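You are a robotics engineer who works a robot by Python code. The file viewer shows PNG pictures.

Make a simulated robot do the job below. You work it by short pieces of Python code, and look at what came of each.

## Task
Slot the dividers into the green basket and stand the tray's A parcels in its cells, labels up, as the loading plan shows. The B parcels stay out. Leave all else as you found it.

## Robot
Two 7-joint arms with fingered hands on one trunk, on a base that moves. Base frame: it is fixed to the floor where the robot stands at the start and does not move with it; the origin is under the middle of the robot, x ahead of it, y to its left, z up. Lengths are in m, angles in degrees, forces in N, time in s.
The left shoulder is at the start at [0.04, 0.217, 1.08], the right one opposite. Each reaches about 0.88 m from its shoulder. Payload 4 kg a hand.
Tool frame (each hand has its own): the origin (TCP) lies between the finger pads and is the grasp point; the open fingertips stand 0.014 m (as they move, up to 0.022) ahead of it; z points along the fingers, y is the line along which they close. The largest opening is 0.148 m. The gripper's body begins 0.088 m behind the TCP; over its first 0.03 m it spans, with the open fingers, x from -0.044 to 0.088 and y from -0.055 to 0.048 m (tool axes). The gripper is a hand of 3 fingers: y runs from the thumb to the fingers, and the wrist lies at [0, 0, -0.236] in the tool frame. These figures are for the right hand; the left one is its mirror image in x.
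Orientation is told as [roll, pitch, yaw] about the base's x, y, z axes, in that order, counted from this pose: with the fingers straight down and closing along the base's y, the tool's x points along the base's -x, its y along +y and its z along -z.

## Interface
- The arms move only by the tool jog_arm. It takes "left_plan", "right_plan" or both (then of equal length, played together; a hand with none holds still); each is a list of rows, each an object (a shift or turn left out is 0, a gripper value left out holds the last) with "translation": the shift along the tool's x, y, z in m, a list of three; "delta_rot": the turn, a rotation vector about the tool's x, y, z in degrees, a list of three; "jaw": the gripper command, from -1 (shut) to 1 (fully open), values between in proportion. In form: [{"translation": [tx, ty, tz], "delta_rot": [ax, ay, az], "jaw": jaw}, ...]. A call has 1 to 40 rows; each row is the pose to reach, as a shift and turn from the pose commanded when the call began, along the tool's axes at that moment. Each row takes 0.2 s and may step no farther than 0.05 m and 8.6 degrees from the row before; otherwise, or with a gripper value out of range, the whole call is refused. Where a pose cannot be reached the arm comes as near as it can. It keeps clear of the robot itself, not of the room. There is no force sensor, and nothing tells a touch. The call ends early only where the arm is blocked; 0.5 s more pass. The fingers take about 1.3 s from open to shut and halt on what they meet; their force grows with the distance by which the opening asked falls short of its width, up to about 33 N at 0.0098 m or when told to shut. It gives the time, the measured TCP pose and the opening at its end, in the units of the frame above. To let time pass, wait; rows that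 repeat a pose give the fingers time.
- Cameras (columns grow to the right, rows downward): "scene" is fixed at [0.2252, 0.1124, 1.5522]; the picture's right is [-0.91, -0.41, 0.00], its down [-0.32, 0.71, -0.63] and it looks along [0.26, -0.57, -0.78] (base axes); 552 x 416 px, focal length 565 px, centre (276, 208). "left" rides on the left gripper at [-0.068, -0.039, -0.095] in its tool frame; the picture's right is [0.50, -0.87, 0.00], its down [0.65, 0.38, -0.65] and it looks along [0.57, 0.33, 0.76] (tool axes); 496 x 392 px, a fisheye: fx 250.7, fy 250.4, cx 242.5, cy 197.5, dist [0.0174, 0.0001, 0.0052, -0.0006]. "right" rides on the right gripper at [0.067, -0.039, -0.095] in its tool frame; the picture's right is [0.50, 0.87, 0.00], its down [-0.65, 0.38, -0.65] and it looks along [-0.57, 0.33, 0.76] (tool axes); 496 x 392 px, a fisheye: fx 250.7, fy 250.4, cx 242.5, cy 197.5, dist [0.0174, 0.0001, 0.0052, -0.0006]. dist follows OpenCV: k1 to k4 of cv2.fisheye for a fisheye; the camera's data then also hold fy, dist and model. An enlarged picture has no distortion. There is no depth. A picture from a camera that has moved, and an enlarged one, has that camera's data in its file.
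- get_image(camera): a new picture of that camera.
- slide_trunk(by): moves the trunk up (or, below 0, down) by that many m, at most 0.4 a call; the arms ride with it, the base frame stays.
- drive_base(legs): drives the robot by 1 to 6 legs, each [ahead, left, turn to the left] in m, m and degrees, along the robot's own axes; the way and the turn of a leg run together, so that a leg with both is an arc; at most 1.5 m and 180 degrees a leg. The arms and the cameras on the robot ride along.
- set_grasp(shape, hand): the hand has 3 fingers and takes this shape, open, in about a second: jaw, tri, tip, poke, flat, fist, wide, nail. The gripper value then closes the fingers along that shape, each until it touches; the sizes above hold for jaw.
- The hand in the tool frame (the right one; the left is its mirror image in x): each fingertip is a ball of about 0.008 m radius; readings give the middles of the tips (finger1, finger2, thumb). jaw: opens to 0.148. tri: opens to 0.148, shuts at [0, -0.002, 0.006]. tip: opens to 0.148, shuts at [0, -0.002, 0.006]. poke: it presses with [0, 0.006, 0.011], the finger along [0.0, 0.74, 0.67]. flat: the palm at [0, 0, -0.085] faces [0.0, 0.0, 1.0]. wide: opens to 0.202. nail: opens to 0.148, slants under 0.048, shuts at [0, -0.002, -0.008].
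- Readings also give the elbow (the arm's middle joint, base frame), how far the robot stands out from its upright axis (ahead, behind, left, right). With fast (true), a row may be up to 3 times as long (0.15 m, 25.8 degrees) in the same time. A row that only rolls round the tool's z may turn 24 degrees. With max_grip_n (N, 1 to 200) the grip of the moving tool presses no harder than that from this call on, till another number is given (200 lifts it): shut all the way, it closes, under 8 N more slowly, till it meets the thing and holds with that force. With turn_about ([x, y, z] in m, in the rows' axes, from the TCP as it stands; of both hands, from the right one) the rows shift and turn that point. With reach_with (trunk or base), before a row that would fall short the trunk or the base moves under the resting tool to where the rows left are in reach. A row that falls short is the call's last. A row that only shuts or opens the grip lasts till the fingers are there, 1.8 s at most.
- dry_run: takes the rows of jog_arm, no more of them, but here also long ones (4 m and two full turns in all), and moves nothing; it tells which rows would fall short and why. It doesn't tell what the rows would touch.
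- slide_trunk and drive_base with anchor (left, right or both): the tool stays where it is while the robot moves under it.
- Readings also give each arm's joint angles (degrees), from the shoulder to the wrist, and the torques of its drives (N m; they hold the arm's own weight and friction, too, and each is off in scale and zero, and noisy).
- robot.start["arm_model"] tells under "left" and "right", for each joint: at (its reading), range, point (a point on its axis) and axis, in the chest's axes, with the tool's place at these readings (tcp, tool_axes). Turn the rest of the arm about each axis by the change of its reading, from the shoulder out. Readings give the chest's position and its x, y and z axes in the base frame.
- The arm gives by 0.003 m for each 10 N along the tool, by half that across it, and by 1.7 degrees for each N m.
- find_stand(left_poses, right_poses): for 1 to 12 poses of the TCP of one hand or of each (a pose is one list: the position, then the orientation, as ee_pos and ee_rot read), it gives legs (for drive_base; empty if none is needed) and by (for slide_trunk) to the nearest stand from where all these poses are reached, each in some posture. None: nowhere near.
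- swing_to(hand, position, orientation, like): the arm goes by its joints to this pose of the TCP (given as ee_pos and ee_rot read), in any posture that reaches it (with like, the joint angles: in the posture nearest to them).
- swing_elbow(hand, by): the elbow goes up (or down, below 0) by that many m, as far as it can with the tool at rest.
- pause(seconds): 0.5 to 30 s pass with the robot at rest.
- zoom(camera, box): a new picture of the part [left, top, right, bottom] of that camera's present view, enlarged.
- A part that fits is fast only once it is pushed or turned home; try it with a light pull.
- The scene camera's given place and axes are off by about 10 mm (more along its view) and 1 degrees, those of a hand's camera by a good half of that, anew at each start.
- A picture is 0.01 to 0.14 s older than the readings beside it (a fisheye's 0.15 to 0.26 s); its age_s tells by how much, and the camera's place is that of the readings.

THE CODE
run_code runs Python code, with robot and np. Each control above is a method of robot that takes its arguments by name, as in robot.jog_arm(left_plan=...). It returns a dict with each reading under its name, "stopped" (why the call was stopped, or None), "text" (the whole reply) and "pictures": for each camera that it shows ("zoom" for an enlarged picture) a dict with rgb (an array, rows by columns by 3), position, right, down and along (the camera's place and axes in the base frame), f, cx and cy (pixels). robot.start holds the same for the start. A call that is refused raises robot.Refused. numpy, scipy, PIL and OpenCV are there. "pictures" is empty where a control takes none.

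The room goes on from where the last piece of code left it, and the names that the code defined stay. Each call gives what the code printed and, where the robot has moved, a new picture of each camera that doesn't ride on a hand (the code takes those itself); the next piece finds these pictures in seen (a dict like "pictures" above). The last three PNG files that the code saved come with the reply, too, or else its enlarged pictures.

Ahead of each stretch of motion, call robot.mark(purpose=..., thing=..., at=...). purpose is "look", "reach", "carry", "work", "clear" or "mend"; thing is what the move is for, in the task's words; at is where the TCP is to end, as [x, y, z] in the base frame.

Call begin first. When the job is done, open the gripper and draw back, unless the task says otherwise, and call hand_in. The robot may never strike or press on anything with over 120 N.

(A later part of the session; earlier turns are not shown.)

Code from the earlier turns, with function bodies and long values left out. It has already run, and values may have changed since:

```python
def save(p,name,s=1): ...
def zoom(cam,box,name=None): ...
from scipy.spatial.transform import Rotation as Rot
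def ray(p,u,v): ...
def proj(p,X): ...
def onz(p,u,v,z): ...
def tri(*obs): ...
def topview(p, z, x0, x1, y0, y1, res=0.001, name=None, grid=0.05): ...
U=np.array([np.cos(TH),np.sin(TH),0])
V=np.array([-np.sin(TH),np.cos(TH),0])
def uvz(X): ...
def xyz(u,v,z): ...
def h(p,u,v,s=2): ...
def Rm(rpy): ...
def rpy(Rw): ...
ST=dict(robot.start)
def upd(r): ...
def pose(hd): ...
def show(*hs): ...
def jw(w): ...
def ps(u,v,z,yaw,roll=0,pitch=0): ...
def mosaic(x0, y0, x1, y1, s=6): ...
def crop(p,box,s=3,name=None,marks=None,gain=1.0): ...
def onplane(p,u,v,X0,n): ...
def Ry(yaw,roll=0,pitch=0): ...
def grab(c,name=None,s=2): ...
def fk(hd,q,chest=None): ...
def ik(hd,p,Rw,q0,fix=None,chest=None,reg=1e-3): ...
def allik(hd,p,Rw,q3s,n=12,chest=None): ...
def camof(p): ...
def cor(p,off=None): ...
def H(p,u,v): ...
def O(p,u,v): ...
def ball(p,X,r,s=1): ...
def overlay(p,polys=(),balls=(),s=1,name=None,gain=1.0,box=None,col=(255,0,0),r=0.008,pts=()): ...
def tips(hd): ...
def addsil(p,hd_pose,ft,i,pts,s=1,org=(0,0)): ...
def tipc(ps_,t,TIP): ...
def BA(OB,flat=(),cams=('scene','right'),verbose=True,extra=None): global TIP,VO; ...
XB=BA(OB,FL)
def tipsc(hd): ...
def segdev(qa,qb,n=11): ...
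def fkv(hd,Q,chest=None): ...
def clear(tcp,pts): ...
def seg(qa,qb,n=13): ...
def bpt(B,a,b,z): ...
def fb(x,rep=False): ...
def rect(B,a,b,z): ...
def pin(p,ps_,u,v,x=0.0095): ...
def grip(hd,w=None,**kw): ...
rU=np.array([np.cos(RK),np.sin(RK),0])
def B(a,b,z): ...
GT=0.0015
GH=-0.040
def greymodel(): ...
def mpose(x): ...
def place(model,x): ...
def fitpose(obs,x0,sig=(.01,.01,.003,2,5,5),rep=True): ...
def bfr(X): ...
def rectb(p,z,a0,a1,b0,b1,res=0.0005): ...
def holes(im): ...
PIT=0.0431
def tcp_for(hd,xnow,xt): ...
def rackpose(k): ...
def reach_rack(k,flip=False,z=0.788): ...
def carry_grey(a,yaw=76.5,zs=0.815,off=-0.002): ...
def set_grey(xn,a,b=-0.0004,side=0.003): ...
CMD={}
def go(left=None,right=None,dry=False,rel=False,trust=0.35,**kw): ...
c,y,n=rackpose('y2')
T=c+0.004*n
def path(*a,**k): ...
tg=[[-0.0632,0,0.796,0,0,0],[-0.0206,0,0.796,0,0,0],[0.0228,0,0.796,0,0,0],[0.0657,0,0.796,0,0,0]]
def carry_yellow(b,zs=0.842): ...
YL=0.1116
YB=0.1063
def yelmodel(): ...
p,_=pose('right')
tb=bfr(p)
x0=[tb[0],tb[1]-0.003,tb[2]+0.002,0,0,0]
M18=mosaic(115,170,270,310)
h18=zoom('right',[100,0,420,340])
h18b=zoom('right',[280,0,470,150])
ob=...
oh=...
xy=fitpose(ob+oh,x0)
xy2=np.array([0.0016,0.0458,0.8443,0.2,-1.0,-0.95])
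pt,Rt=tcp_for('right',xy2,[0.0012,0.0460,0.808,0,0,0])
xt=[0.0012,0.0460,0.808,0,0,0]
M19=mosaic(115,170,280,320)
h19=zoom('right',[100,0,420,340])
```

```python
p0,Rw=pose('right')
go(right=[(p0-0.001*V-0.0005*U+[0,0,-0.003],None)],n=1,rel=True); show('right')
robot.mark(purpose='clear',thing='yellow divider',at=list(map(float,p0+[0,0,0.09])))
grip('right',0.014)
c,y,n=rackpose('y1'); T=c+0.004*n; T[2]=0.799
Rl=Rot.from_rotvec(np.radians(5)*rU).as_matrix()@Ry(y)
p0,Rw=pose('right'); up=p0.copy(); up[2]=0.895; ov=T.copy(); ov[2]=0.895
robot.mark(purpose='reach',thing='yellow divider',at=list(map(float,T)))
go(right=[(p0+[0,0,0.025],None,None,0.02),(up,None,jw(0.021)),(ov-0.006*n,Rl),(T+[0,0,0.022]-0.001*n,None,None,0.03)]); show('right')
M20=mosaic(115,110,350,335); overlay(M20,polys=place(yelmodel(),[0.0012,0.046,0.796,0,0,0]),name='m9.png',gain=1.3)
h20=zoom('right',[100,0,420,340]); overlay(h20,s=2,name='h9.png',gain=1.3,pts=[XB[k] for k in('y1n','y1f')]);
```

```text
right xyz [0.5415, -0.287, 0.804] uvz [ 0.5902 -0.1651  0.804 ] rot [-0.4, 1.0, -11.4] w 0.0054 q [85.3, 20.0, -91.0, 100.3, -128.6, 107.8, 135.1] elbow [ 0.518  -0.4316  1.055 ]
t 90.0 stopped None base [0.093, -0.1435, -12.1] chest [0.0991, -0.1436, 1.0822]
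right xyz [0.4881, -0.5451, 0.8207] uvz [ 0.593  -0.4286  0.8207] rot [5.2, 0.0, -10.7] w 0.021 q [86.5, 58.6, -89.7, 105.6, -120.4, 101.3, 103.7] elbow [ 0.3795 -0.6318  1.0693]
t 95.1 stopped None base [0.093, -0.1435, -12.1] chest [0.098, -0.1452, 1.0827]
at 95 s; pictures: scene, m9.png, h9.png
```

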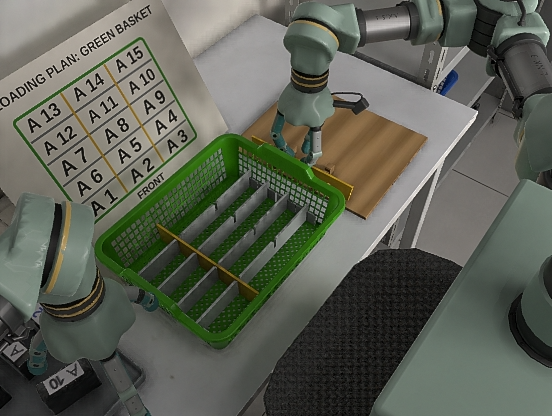

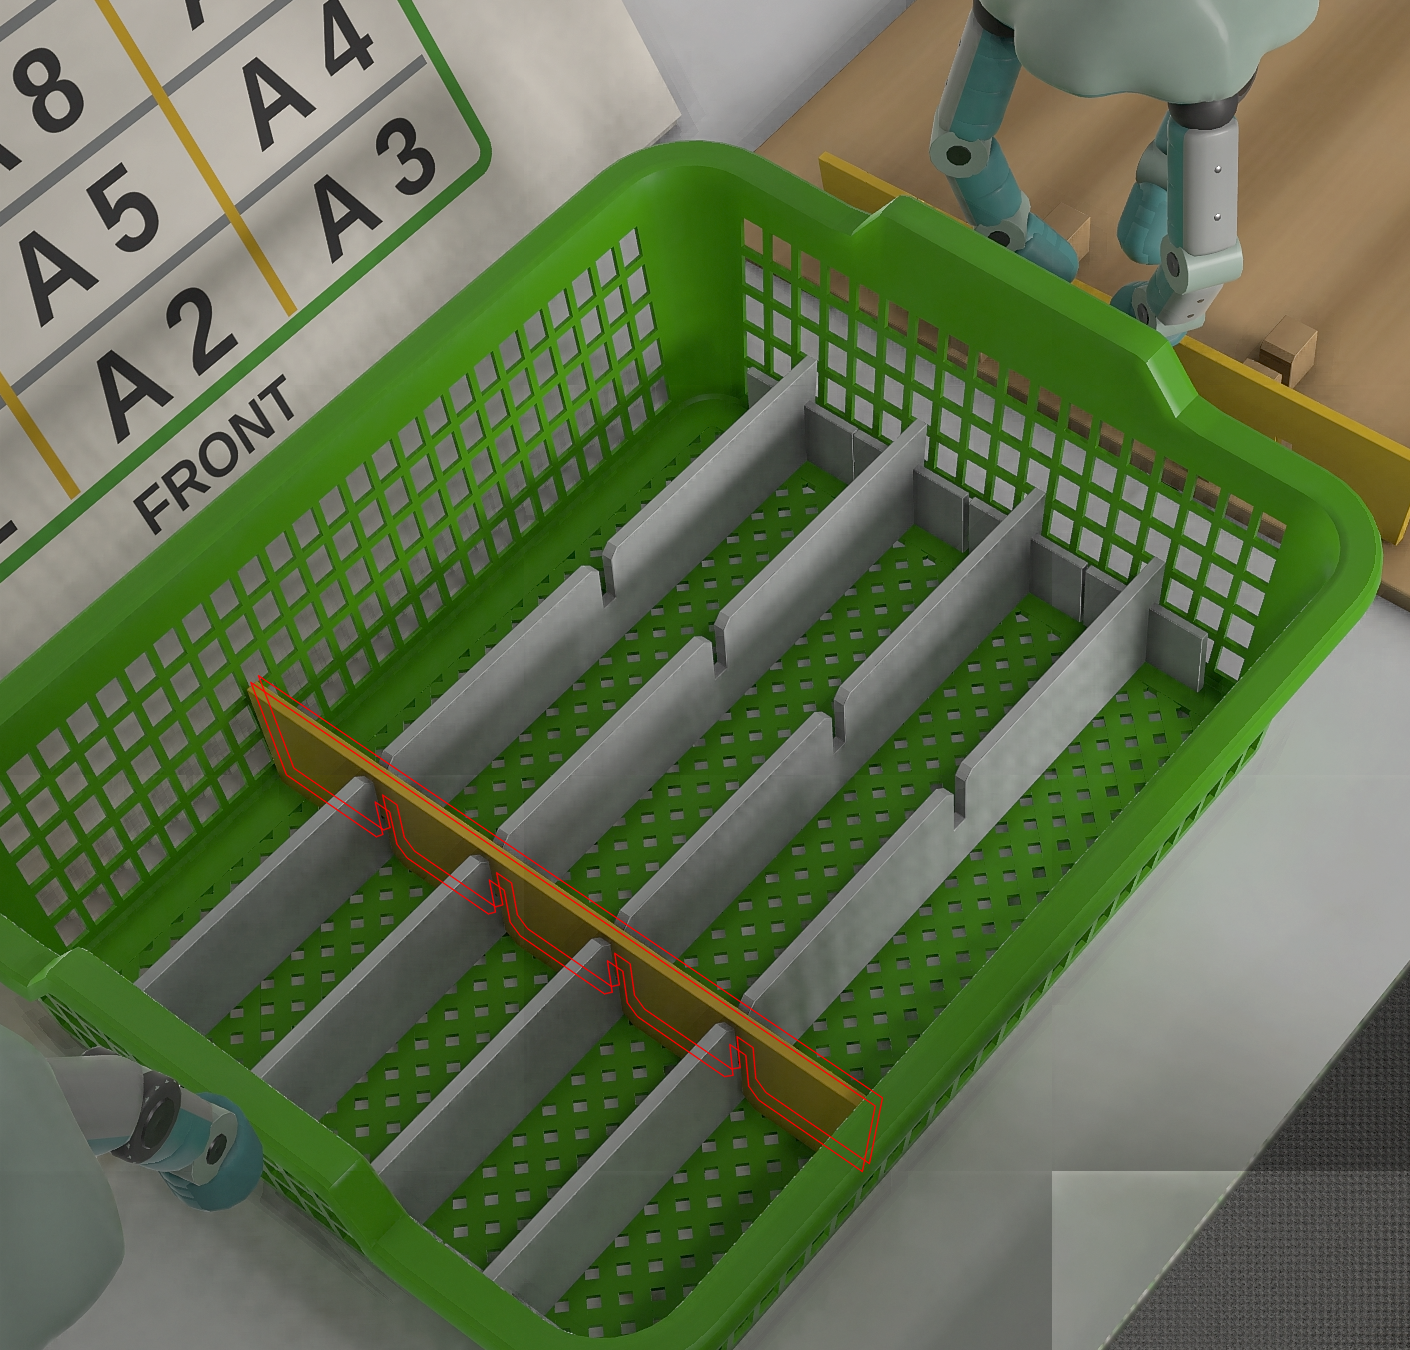

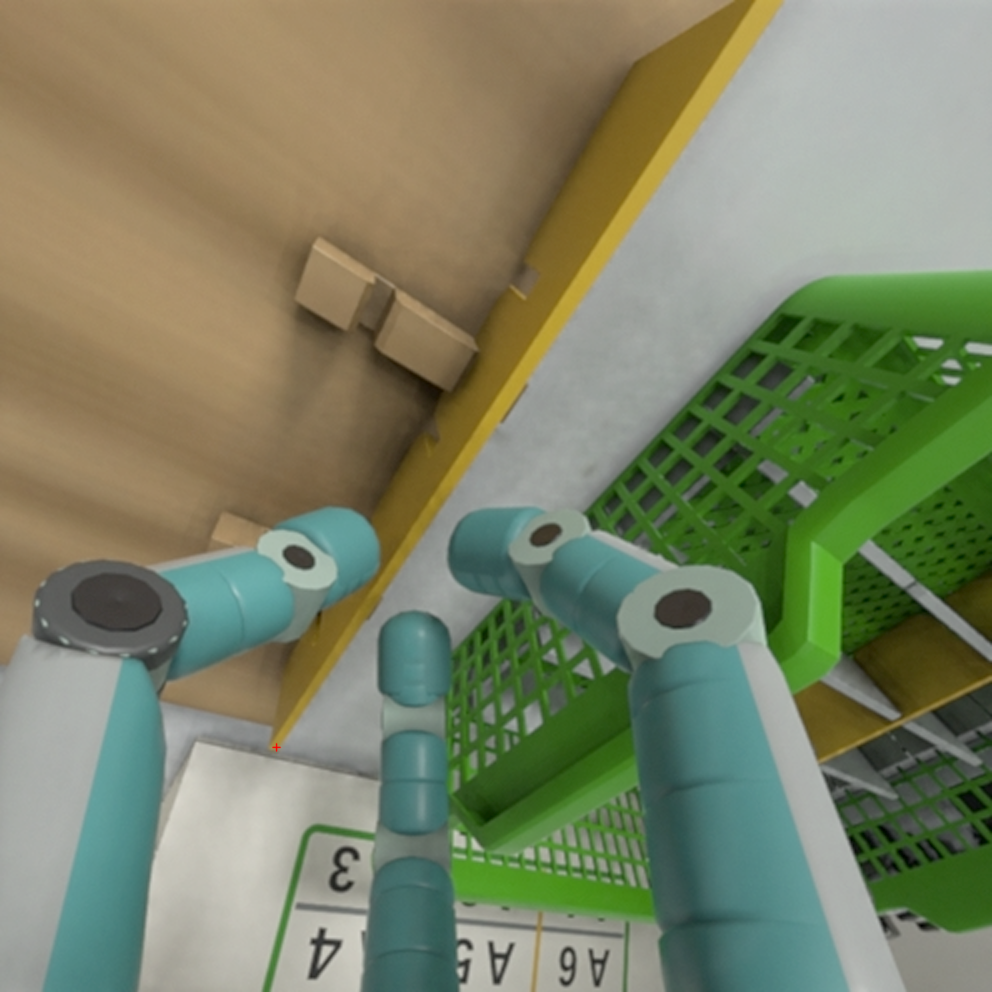

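```python
go(right=[(T,Rl,None,0.012)]); show('right'); print('aim',uvz(T))
grip('right'); print(ST['right_fingertips'],ST['right_gripper_width'])
carry_yellow(-0.0465,0.846)
p,_=pose('right'); tb=bfr(p); x0=[tb[0],tb[1]-0.003,tb[2]+0.002,0,0,0]
M21=mosaic(150,140,310,280); overlay(M21,name='m9.png',gain=1.3)
h21=zoom('right',[100,0,420,340]); overlay(h21,s=2,name='h9.png',gain=1.3)
h21b=zoom('right',[280,0,470,150]); save(h21b,'h9b.png',2)
```

```text
right xyz [0.4867, -0.5436, 0.7996] uvz [ 0.5913 -0.4274  0.7996] rot [5.2, 0.0, -10.7] w 0.021 q [83.6, 58.3, -89.7, 105.4, -121.3, 98.7, 105.0] elbow [ 0.3801 -0.6339  1.0587]
t 96.1 stopped None base [0.093, -0.1435, -12.1] chest [0.098, -0.1452, 1.0827]
aim [ 0.5931 -0.4268  0.799 ]
[[0.0058, 0.0039, 0.006], [-0.0052, 0.0041, 0.0059], [-0.0004, -0.0123, 0.0055]] 0.002
right xyz [0.5212, -0.379, 0.8468] uvz [ 0.59   -0.2593  0.8468] rot [-0.1, 0.1, -12.0] w 0.002 q [90.0, 34.4, -89.2, 108.6, -125.7, 110.6, 128.1] elbow [ 0.4843 -0.5189  1.0834]
t 100.2 stopped None base [0.093, -0.1435, -12.1] chest [0.0992, -0.1442, 1.0806]
[[0.0047, 0.0038, 0.0051], [-0.0052, 0.0041, 0.0059], [0.0, -0.0101, 0.006]]
at 100 s; pictures: scene, m9.png, h9.png, h9b.png
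```

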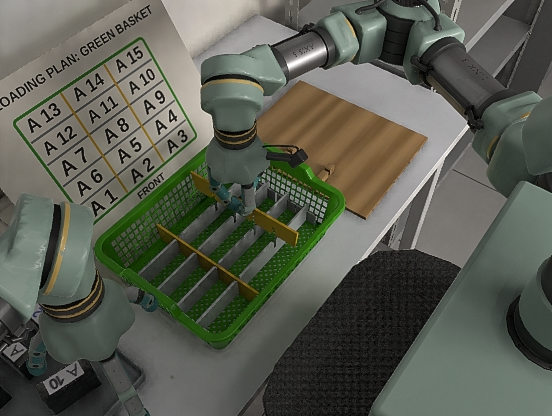

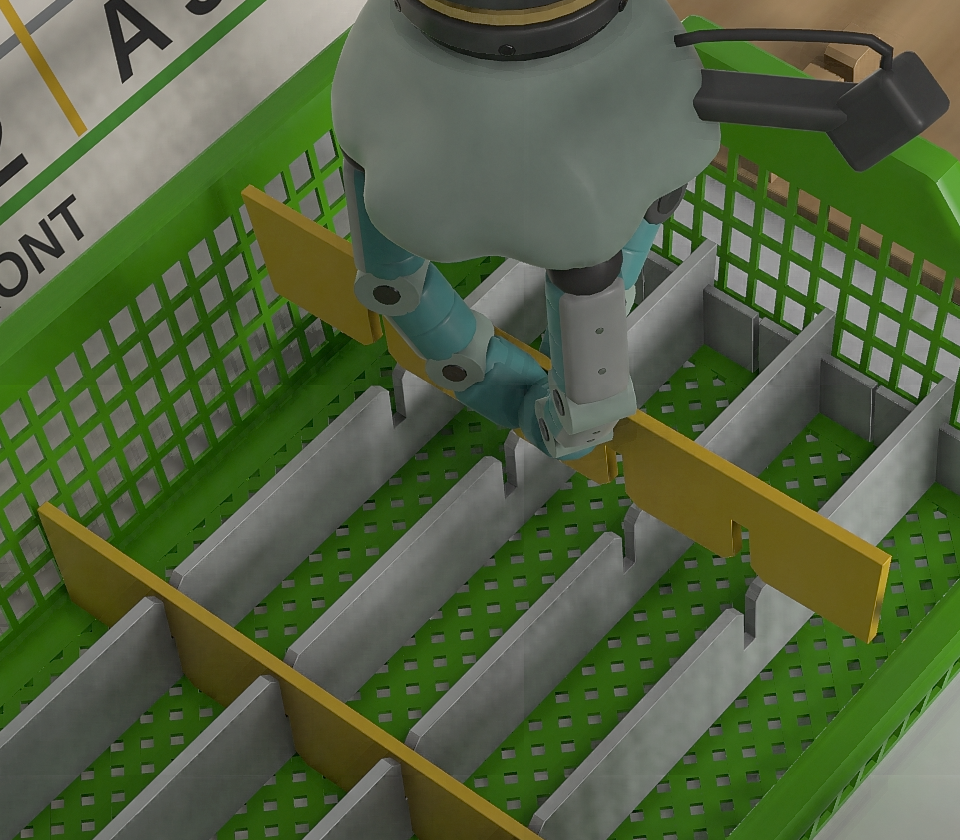

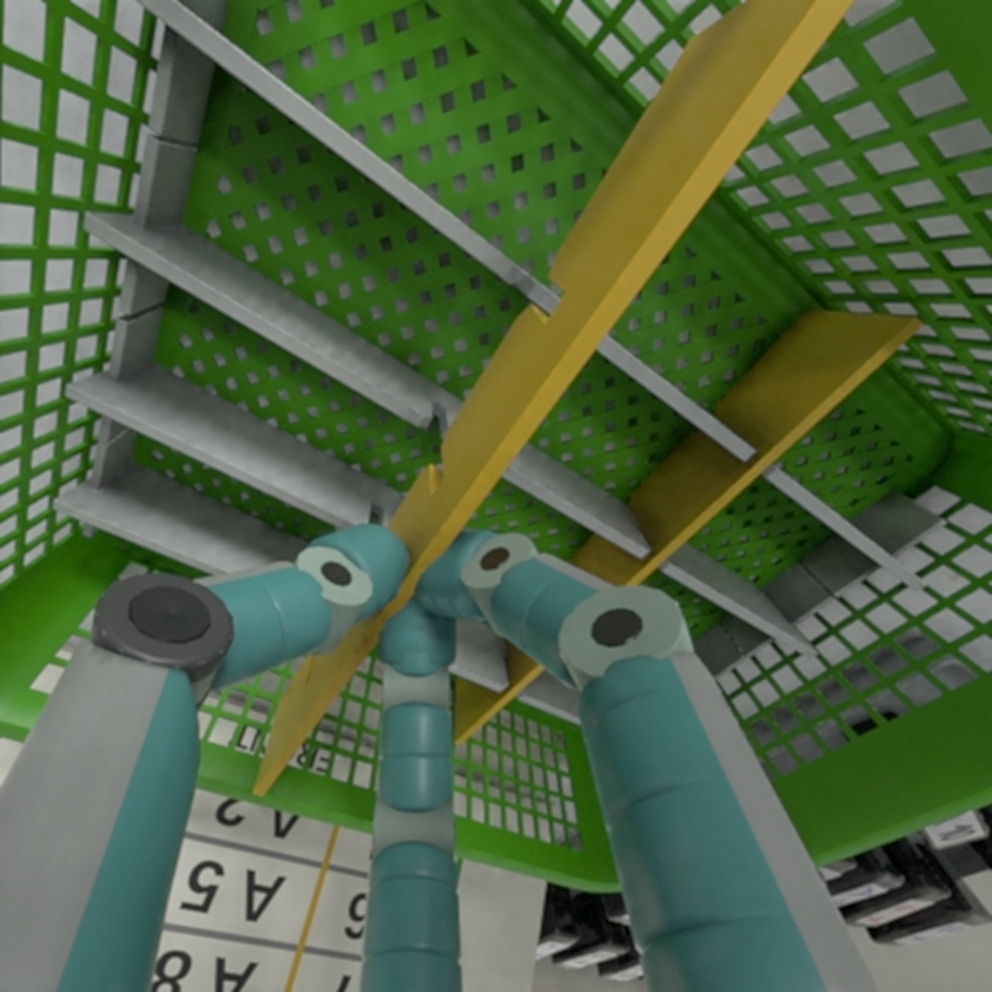

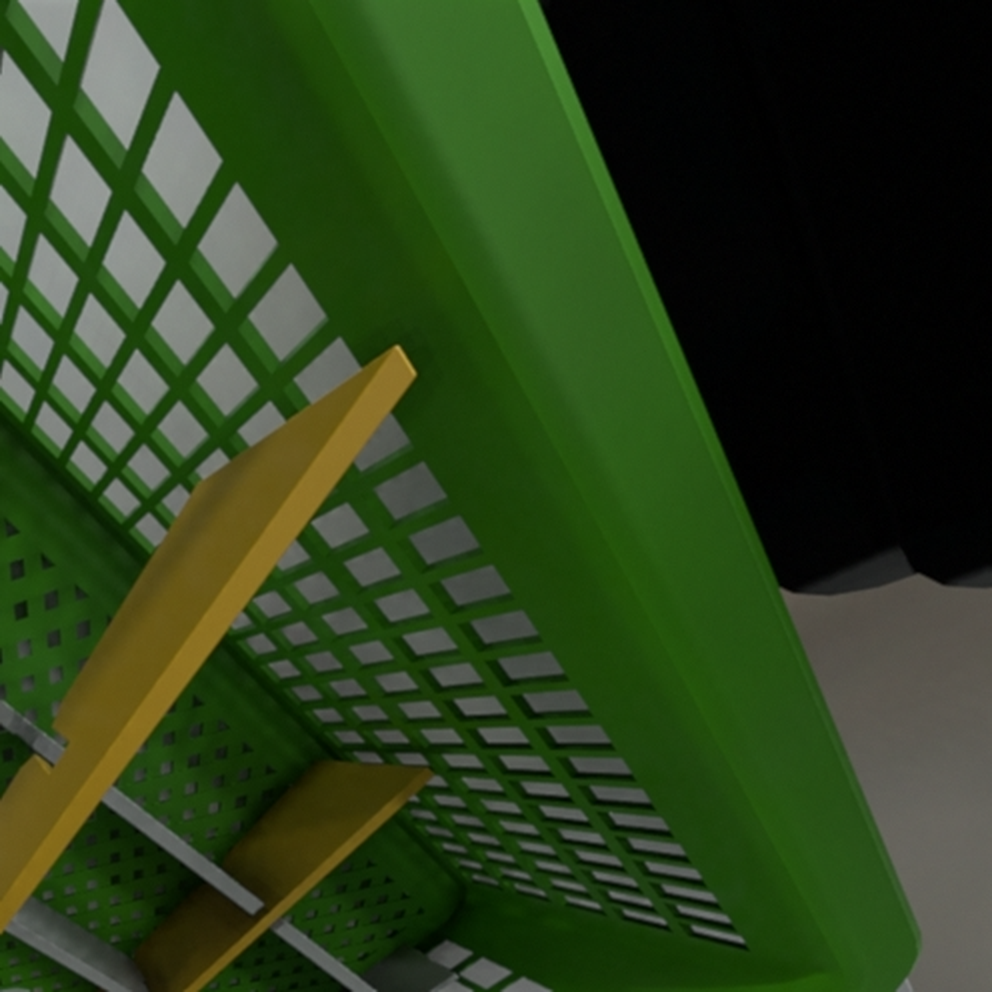

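```python
ob=[(M21,241,192,(YL,GT,0)),(M21,251,185,(YL,-GT,0)),(M21,880,564,(-YL,GT,0)),(M21,890,556,(-YL,-GT,0)),(M21,868,641,(-YB,GT,GH)),(M21,274,290,(YB,GT,GH)),(M21,733,518,(-1.5*PIT+.00275,GT,-.02)),(M21,371,309,(1.5*PIT+.00275,GT,-.02))]
oh=[(h21,253/2,793/2,(YL,-GT,0)),(h21,263/2,797/2,(YL,GT,0)),(h21,690/2,42/2,(-YB,-GT,GH)),(h21b,398/2,346/2,(-YL,-GT,0)),(h21b,416/2,373/2,(-YL,GT,0)),(h21b,197/2,484/2,(-YB,-GT,GH))]
fitpose(ob,x0); xy=fitpose(ob+oh,x0); print(tb)
for k,(uu,vv) in enumerate([(750,644),(629,569),(511,494),(399,423)]):
    o,d=ray(cor(M21),uu,vv); print('slot',bfr(onz(cor(M21),uu,vv,0.776)))
overlay(M21,polys=place(yelmodel(),xy)+sum([place(greymodel()[:2],x) for x in tg],[]),name='m9.png',gain=1.3)
overlay(h21,polys=place(yelmodel(),xy)+sum([place(greymodel()[:2],x) for x in tg],[]),s=2,name='h9.png',gain=1.3);
```

```text
pose [ 0.0027 -0.0471  0.8468 -1.7954  1.5054  0.3744] res mm [0.3 0.6 0.7 0.1 0.1 0.9 0.4 1.1]
pose [ 0.0018 -0.0453  0.8491 -1.8752  1.5888  0.3398] res mm [0.6 1.4 0.3 0.5 0.4 0.3 0.8 1.7 0.1 1.2 1.  0.3 0.5 0.1]
[ 0.0001 -0.0426  0.8468]
slot [-0.0661 -0.0462  0.776 ]
slot [-0.0231 -0.0458  0.776 ]
slot [ 0.0206 -0.046   0.776 ]
slot [ 0.0635 -0.0461  0.776 ]
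at 100 s; pictures: m9.png, h9.png
```

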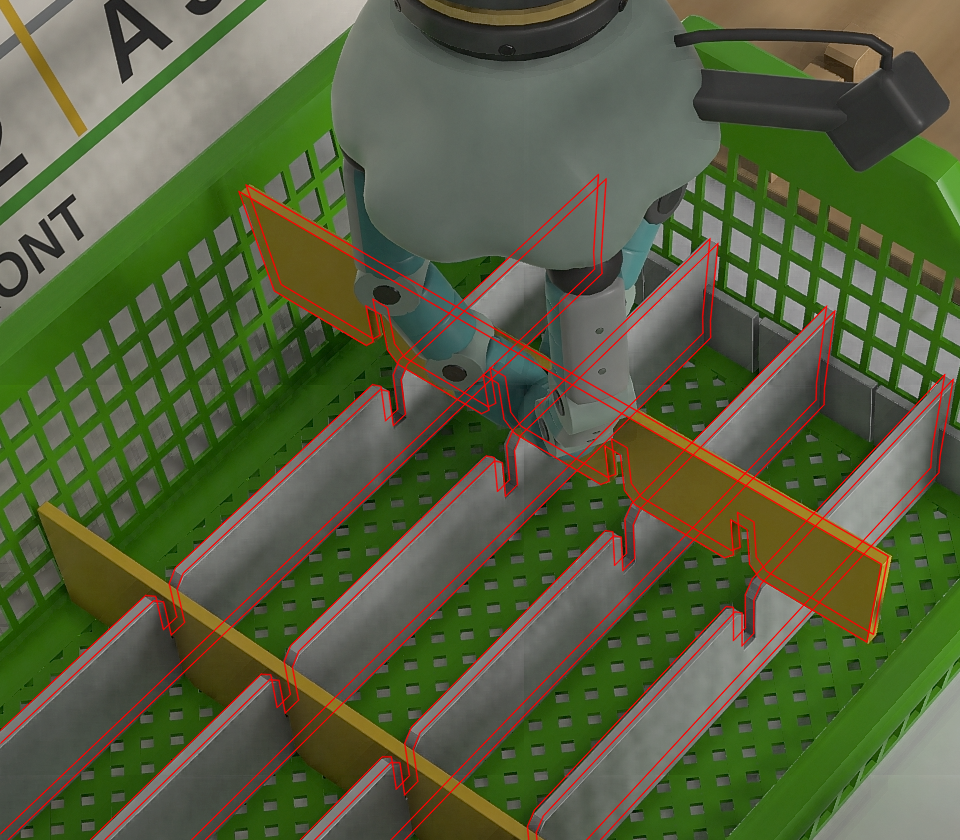

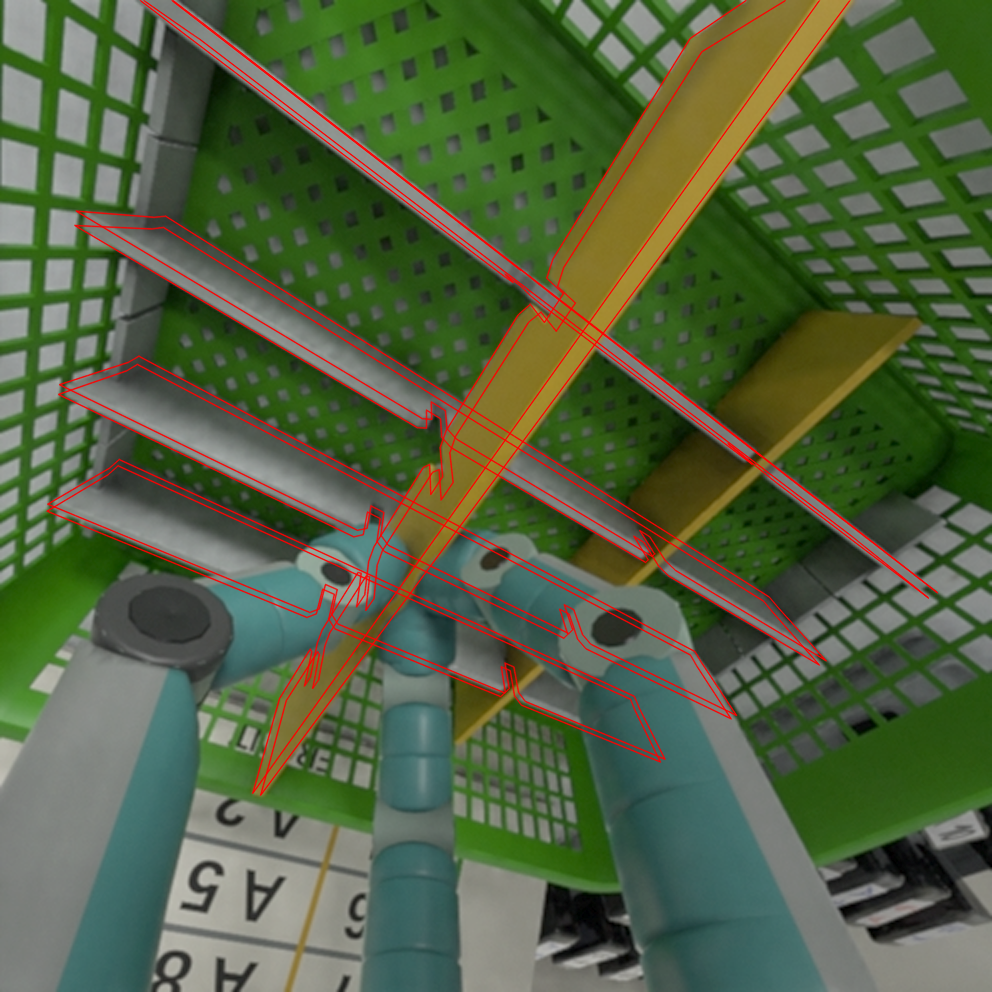

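```python
xy1=np.array([0.0021,-0.0458,0.8485,-1.8,1.55,0.35])
pt,Rt=tcp_for('right',xy1,[0.0012,-0.0467,0.806,0,0,0])
robot.mark(purpose='work',thing='yellow divider',at=list(map(float,pt)))
go(right=[(pt+[0,0,0.037],Rt,None,0.003),(pt,None,None,0.006)]); show('right'); print('left to go',bfr(pt)-bfr(pose('right')[0]),rpy(Rt),ST['right_fingertips'])
xt=[0.0012,-0.0467,0.806,0,0,0]
M22=mosaic(150,140,310,290); overlay(M22,polys=place(yelmodel(),xt),name='m9.png',gain=1.3)
h22=zoom('right',[100,0,420,340]); overlay(h22,polys=place(yelmodel(),xt),s=2,name='h9.png',gain=1.3);
```

```text
right xyz [0.5208, -0.3807, 0.8033] uvz [ 0.5899 -0.261   0.8033] rot [1.7, -1.2, -12.4] w 0.002 q [84.1, 35.9, -89.3, 109.9, -129.6, 105.3, 130.9] elbow [ 0.4755 -0.5276  1.0509]
t 102.4 stopped None base [0.093, -0.1435, -12.1] chest [0.0991, -0.1444, 1.0805]
left to go [-0.0008  0.0009  0.0011] [  1.702   -1.4476 -12.3955] [[0.0047, 0.0038, 0.0051], [-0.0052, 0.0041, 0.0059], [0.0, -0.0101, 0.006]]
at 102 s; pictures: scene, m9.png, h9.png
```

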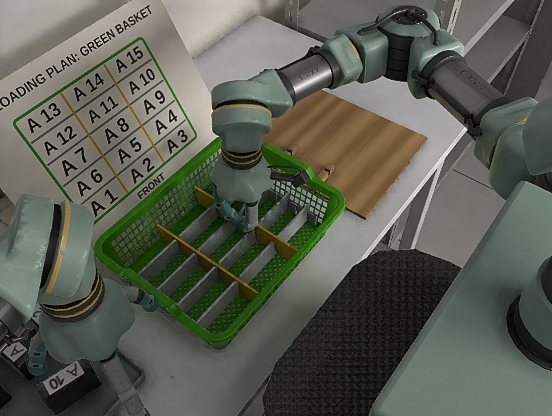

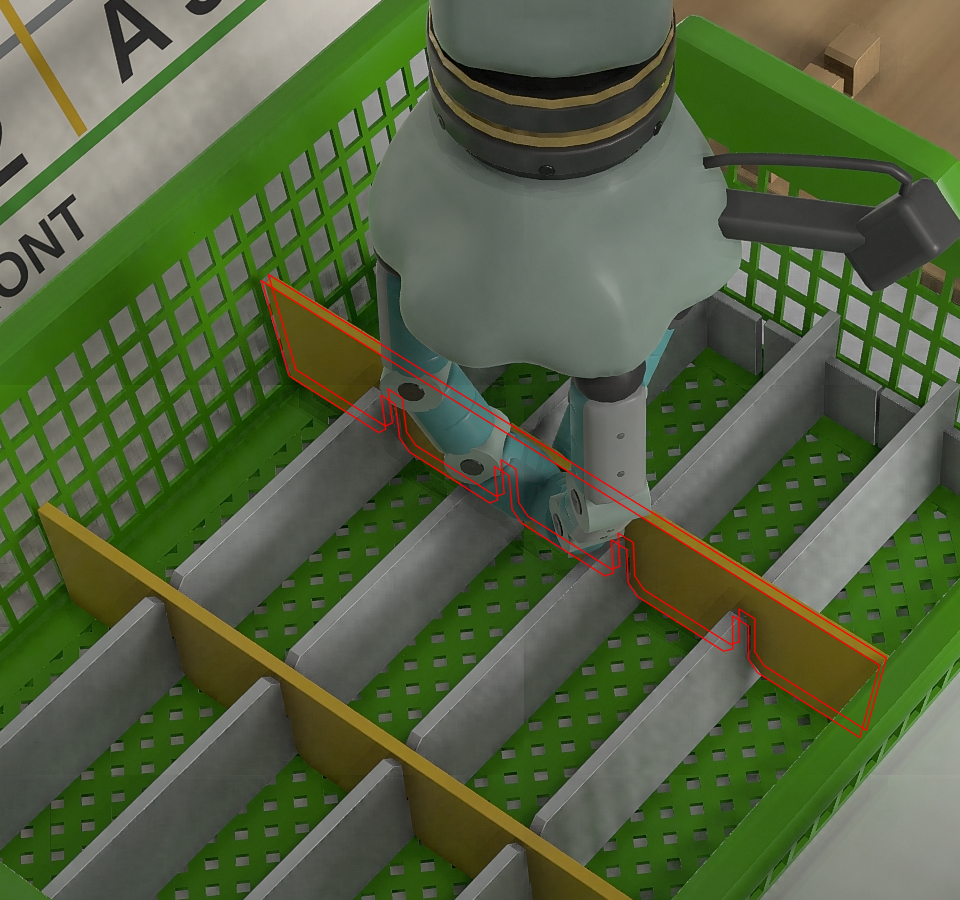

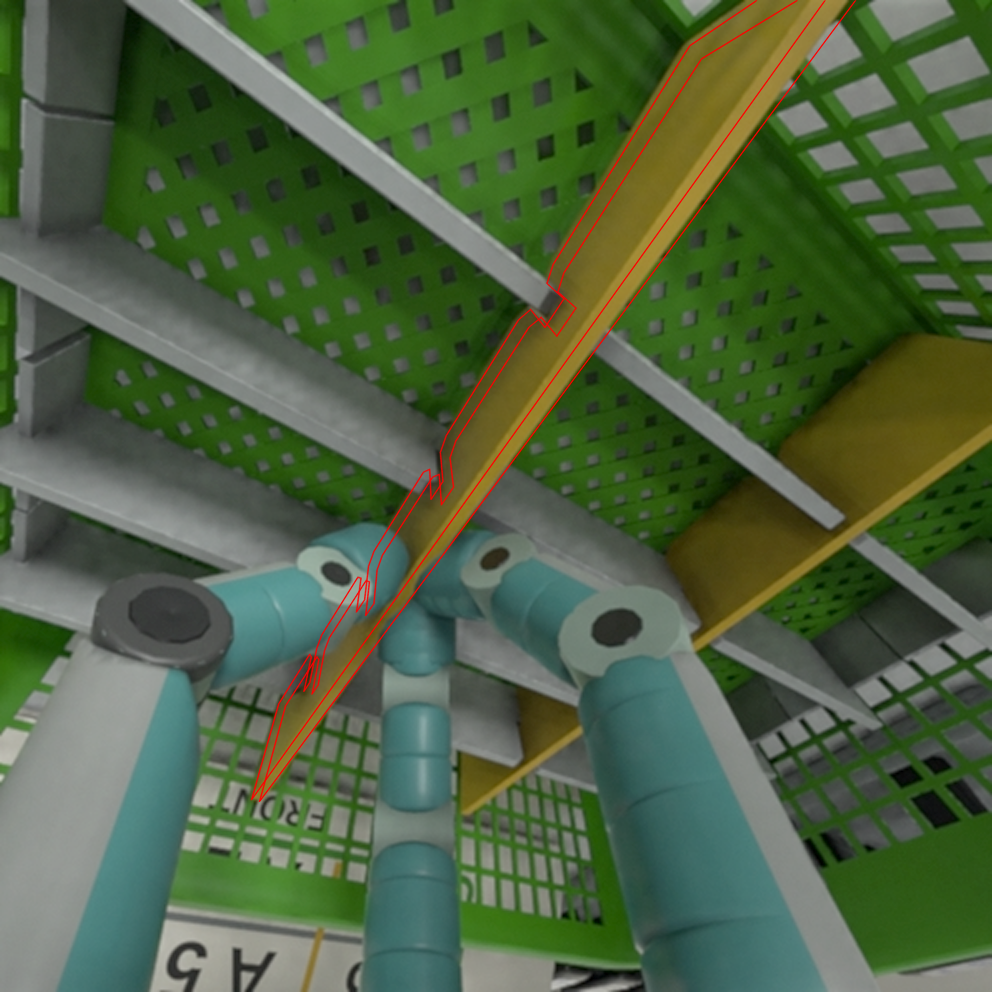

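```python
p0,Rw=pose('right')
robot.mark(purpose='clear',thing='yellow divider',at=list(map(float,xyz(0.46,-0.50,0.95))))
grip('right',0.014)
rw=[(p0+[0,0,0.025],None,None,0.02),(p0+[0,0,0.11],None),(xyz(0.46,-0.50,0.95),Ry(20))]
lw=[(xyz(0.72,0.075,1.02),Ry(108),jw(0.045))]
CMD.pop('left',None)
if go(left=lw,right=rw,dry=True):
    robot.mark(purpose='look',thing='parcels in the tray',at=list(map(float,xyz(0.72,0.075,1.02))))
    go(left=lw,right=rw); show()
def lzoom(box,name=None,s=2,gain=1.0):
    p=zoom('left',box); p['cam']='left'
    if name: overlay(p,s=s,name=name,gain=gain)
    return p
L2=grab('left','left.png'); L2['cam']='left'
l2=lzoom([40,0,450,200],'l2.png',gain=1.3)
MB2=mosaic(90,125,355,355); overlay(MB2,name='mb.png',gain=1.3);
```

```text
every row is in reach
left xyz [0.7189, -0.0804, 1.0235] uvz [0.7195 0.0746 1.0235] rot [-0.3, -0.2, 107.9] w 0.0446 q [110.3, 25.2, -95.6, 63.9, -119.2, 125.3, 25.3] elbow [0.4851 0.2277 1.2012]
right xyz [0.3437, -0.5867, 0.9503] uvz [ 0.4608 -0.5     0.9503] rot [-0.1, -0.1, 20.1] w 0.0152 q [112.9, 78.2, -94.1, 127.2, -120.4, 126.8, 63.0] elbow [ 0.2585 -0.6904  1.1222]
t 108.0 stopped None base [0.093, -0.1435, -12.1] chest [0.0984, -0.1459, 1.0854]
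at 108 s; pictures: scene, left.png, l2.png, mb.png
```

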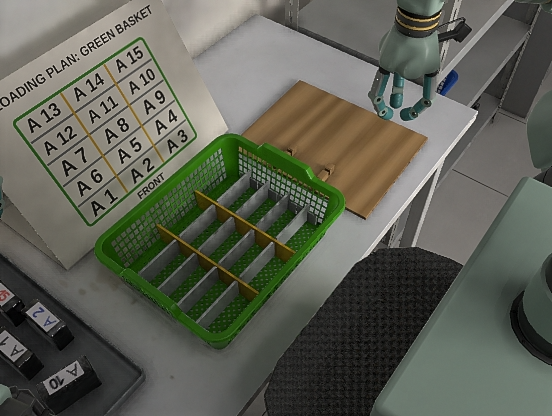

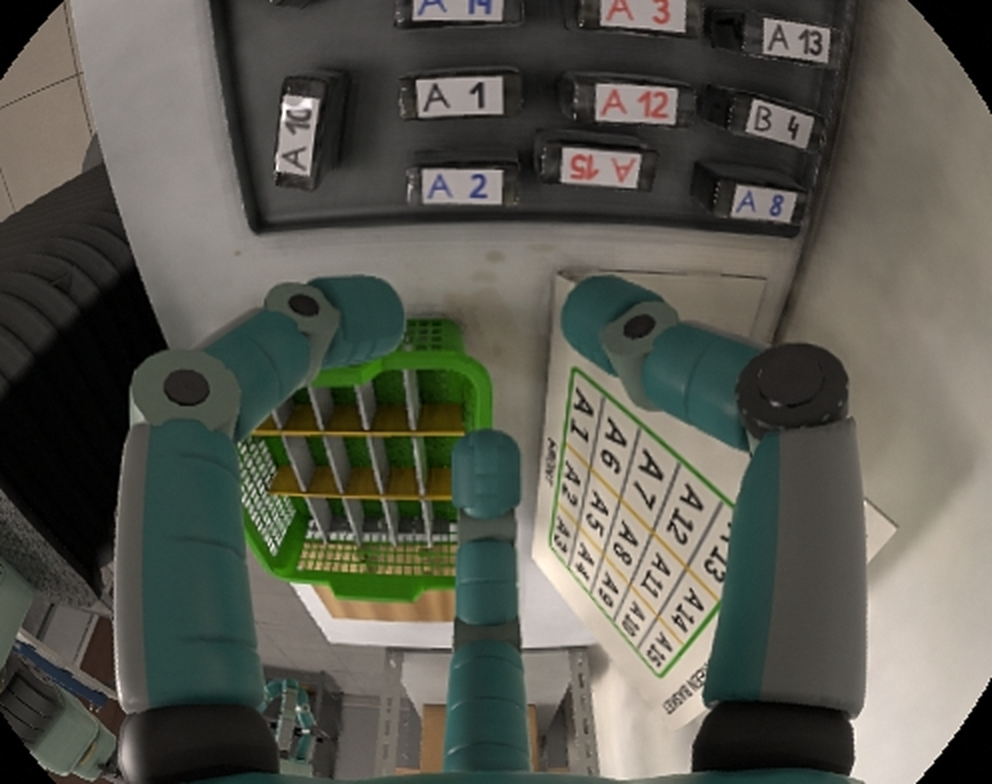

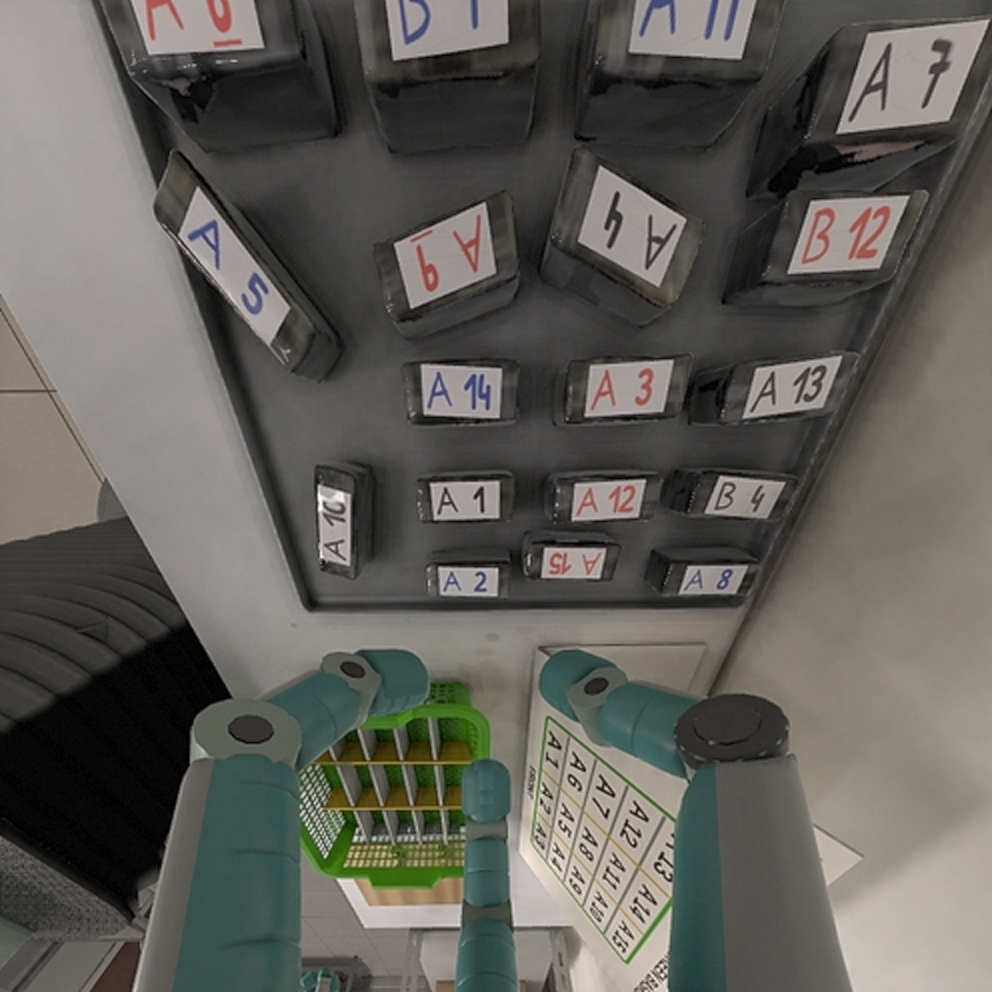

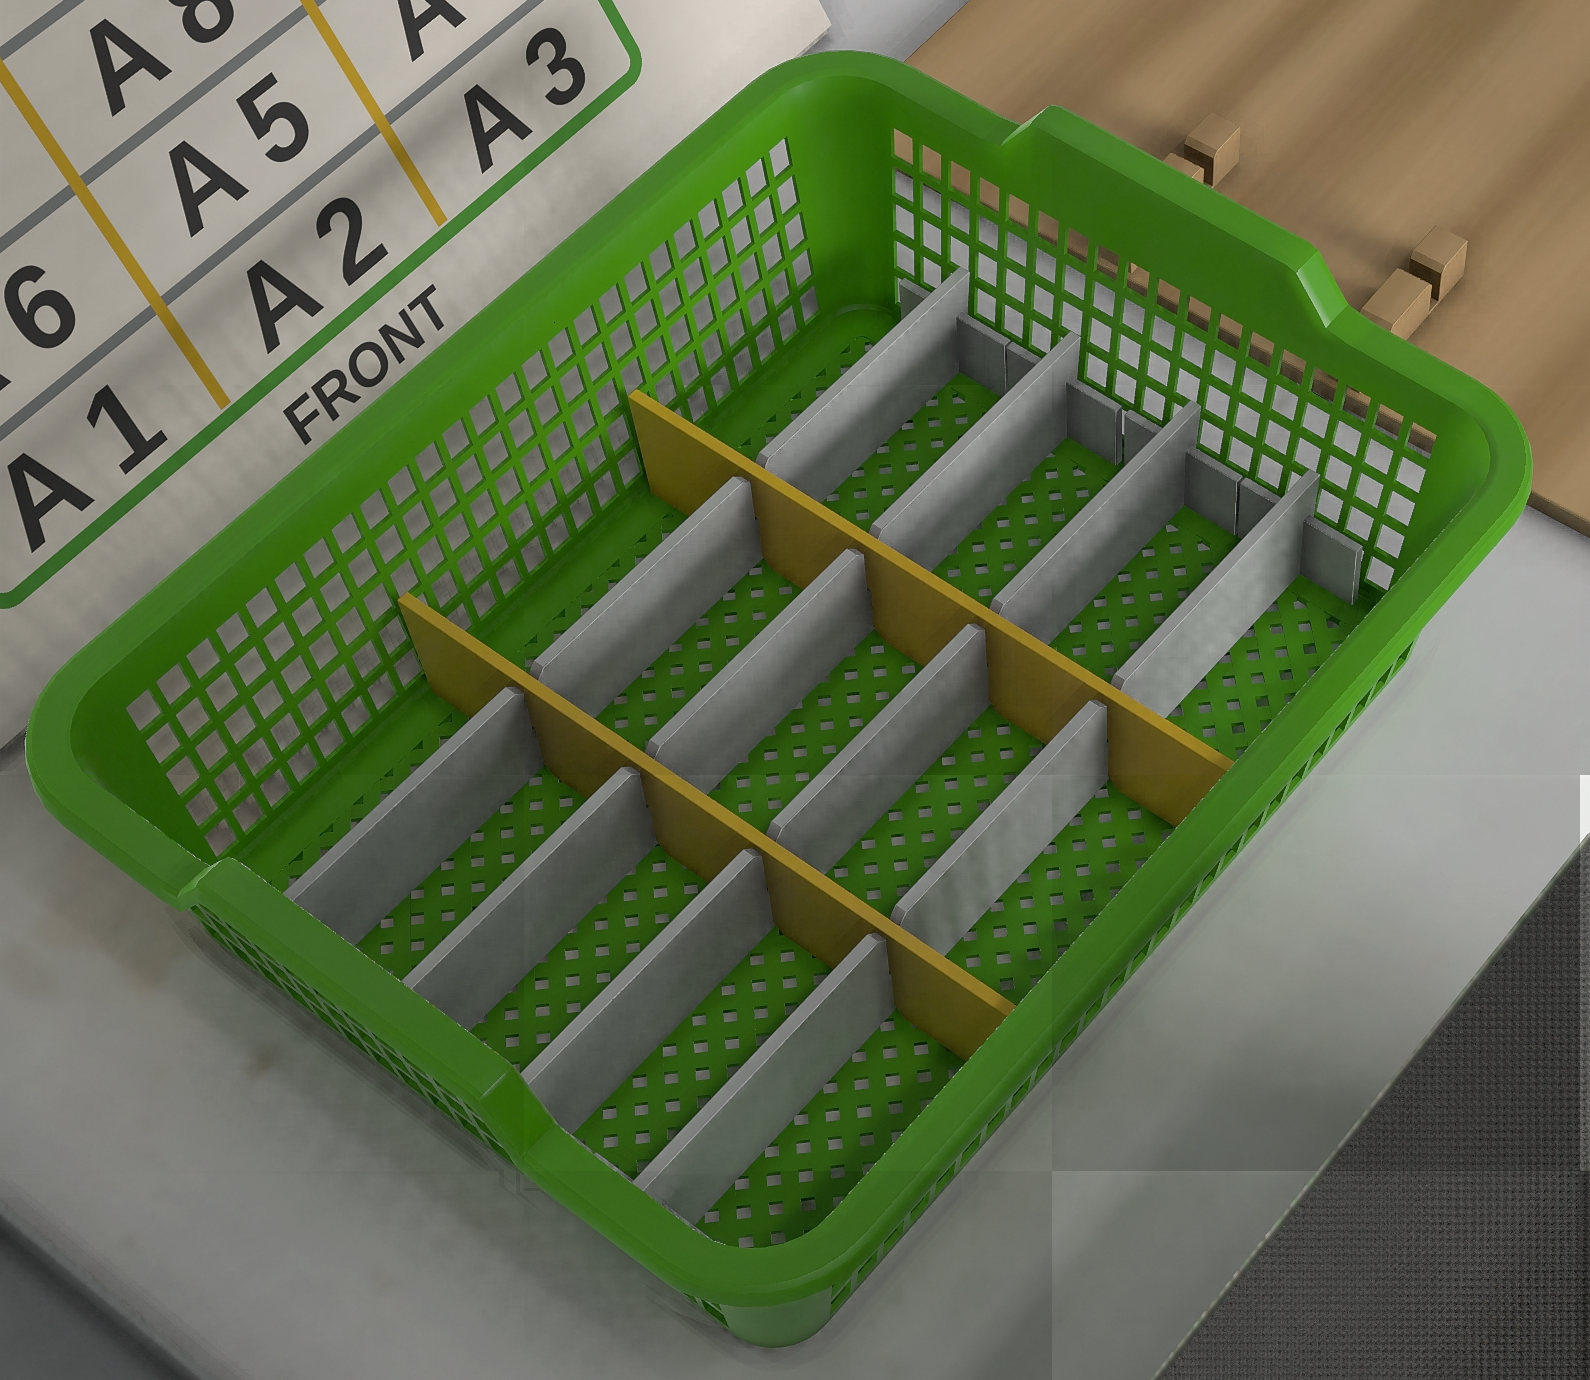

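```python
ZT=[lzoom(b) for b in([100,0,230,110],[190,0,320,110],[290,0,420,115],[80,0,250,10],[230,0,420,10])]
for z in ZT: print(z['f'],z['cx'],z['cy'])
MT=mosaic(0,240,160,416); overlay(MT,name='mt.png',gain=1.4)
overlay(ZT[3],s=2,name='a.png',gain=1.4); overlay(ZT[4],s=2,name='b.png',gain=1.4);
```

```text
636.2 526.3 727.1
739.9 197.4 763.0
535.8 -106.6 675.8
484.7 477.7 760.4
418.0 25.8 701.0
at 108 s; pictures: mt.png, a.png, b.png
```

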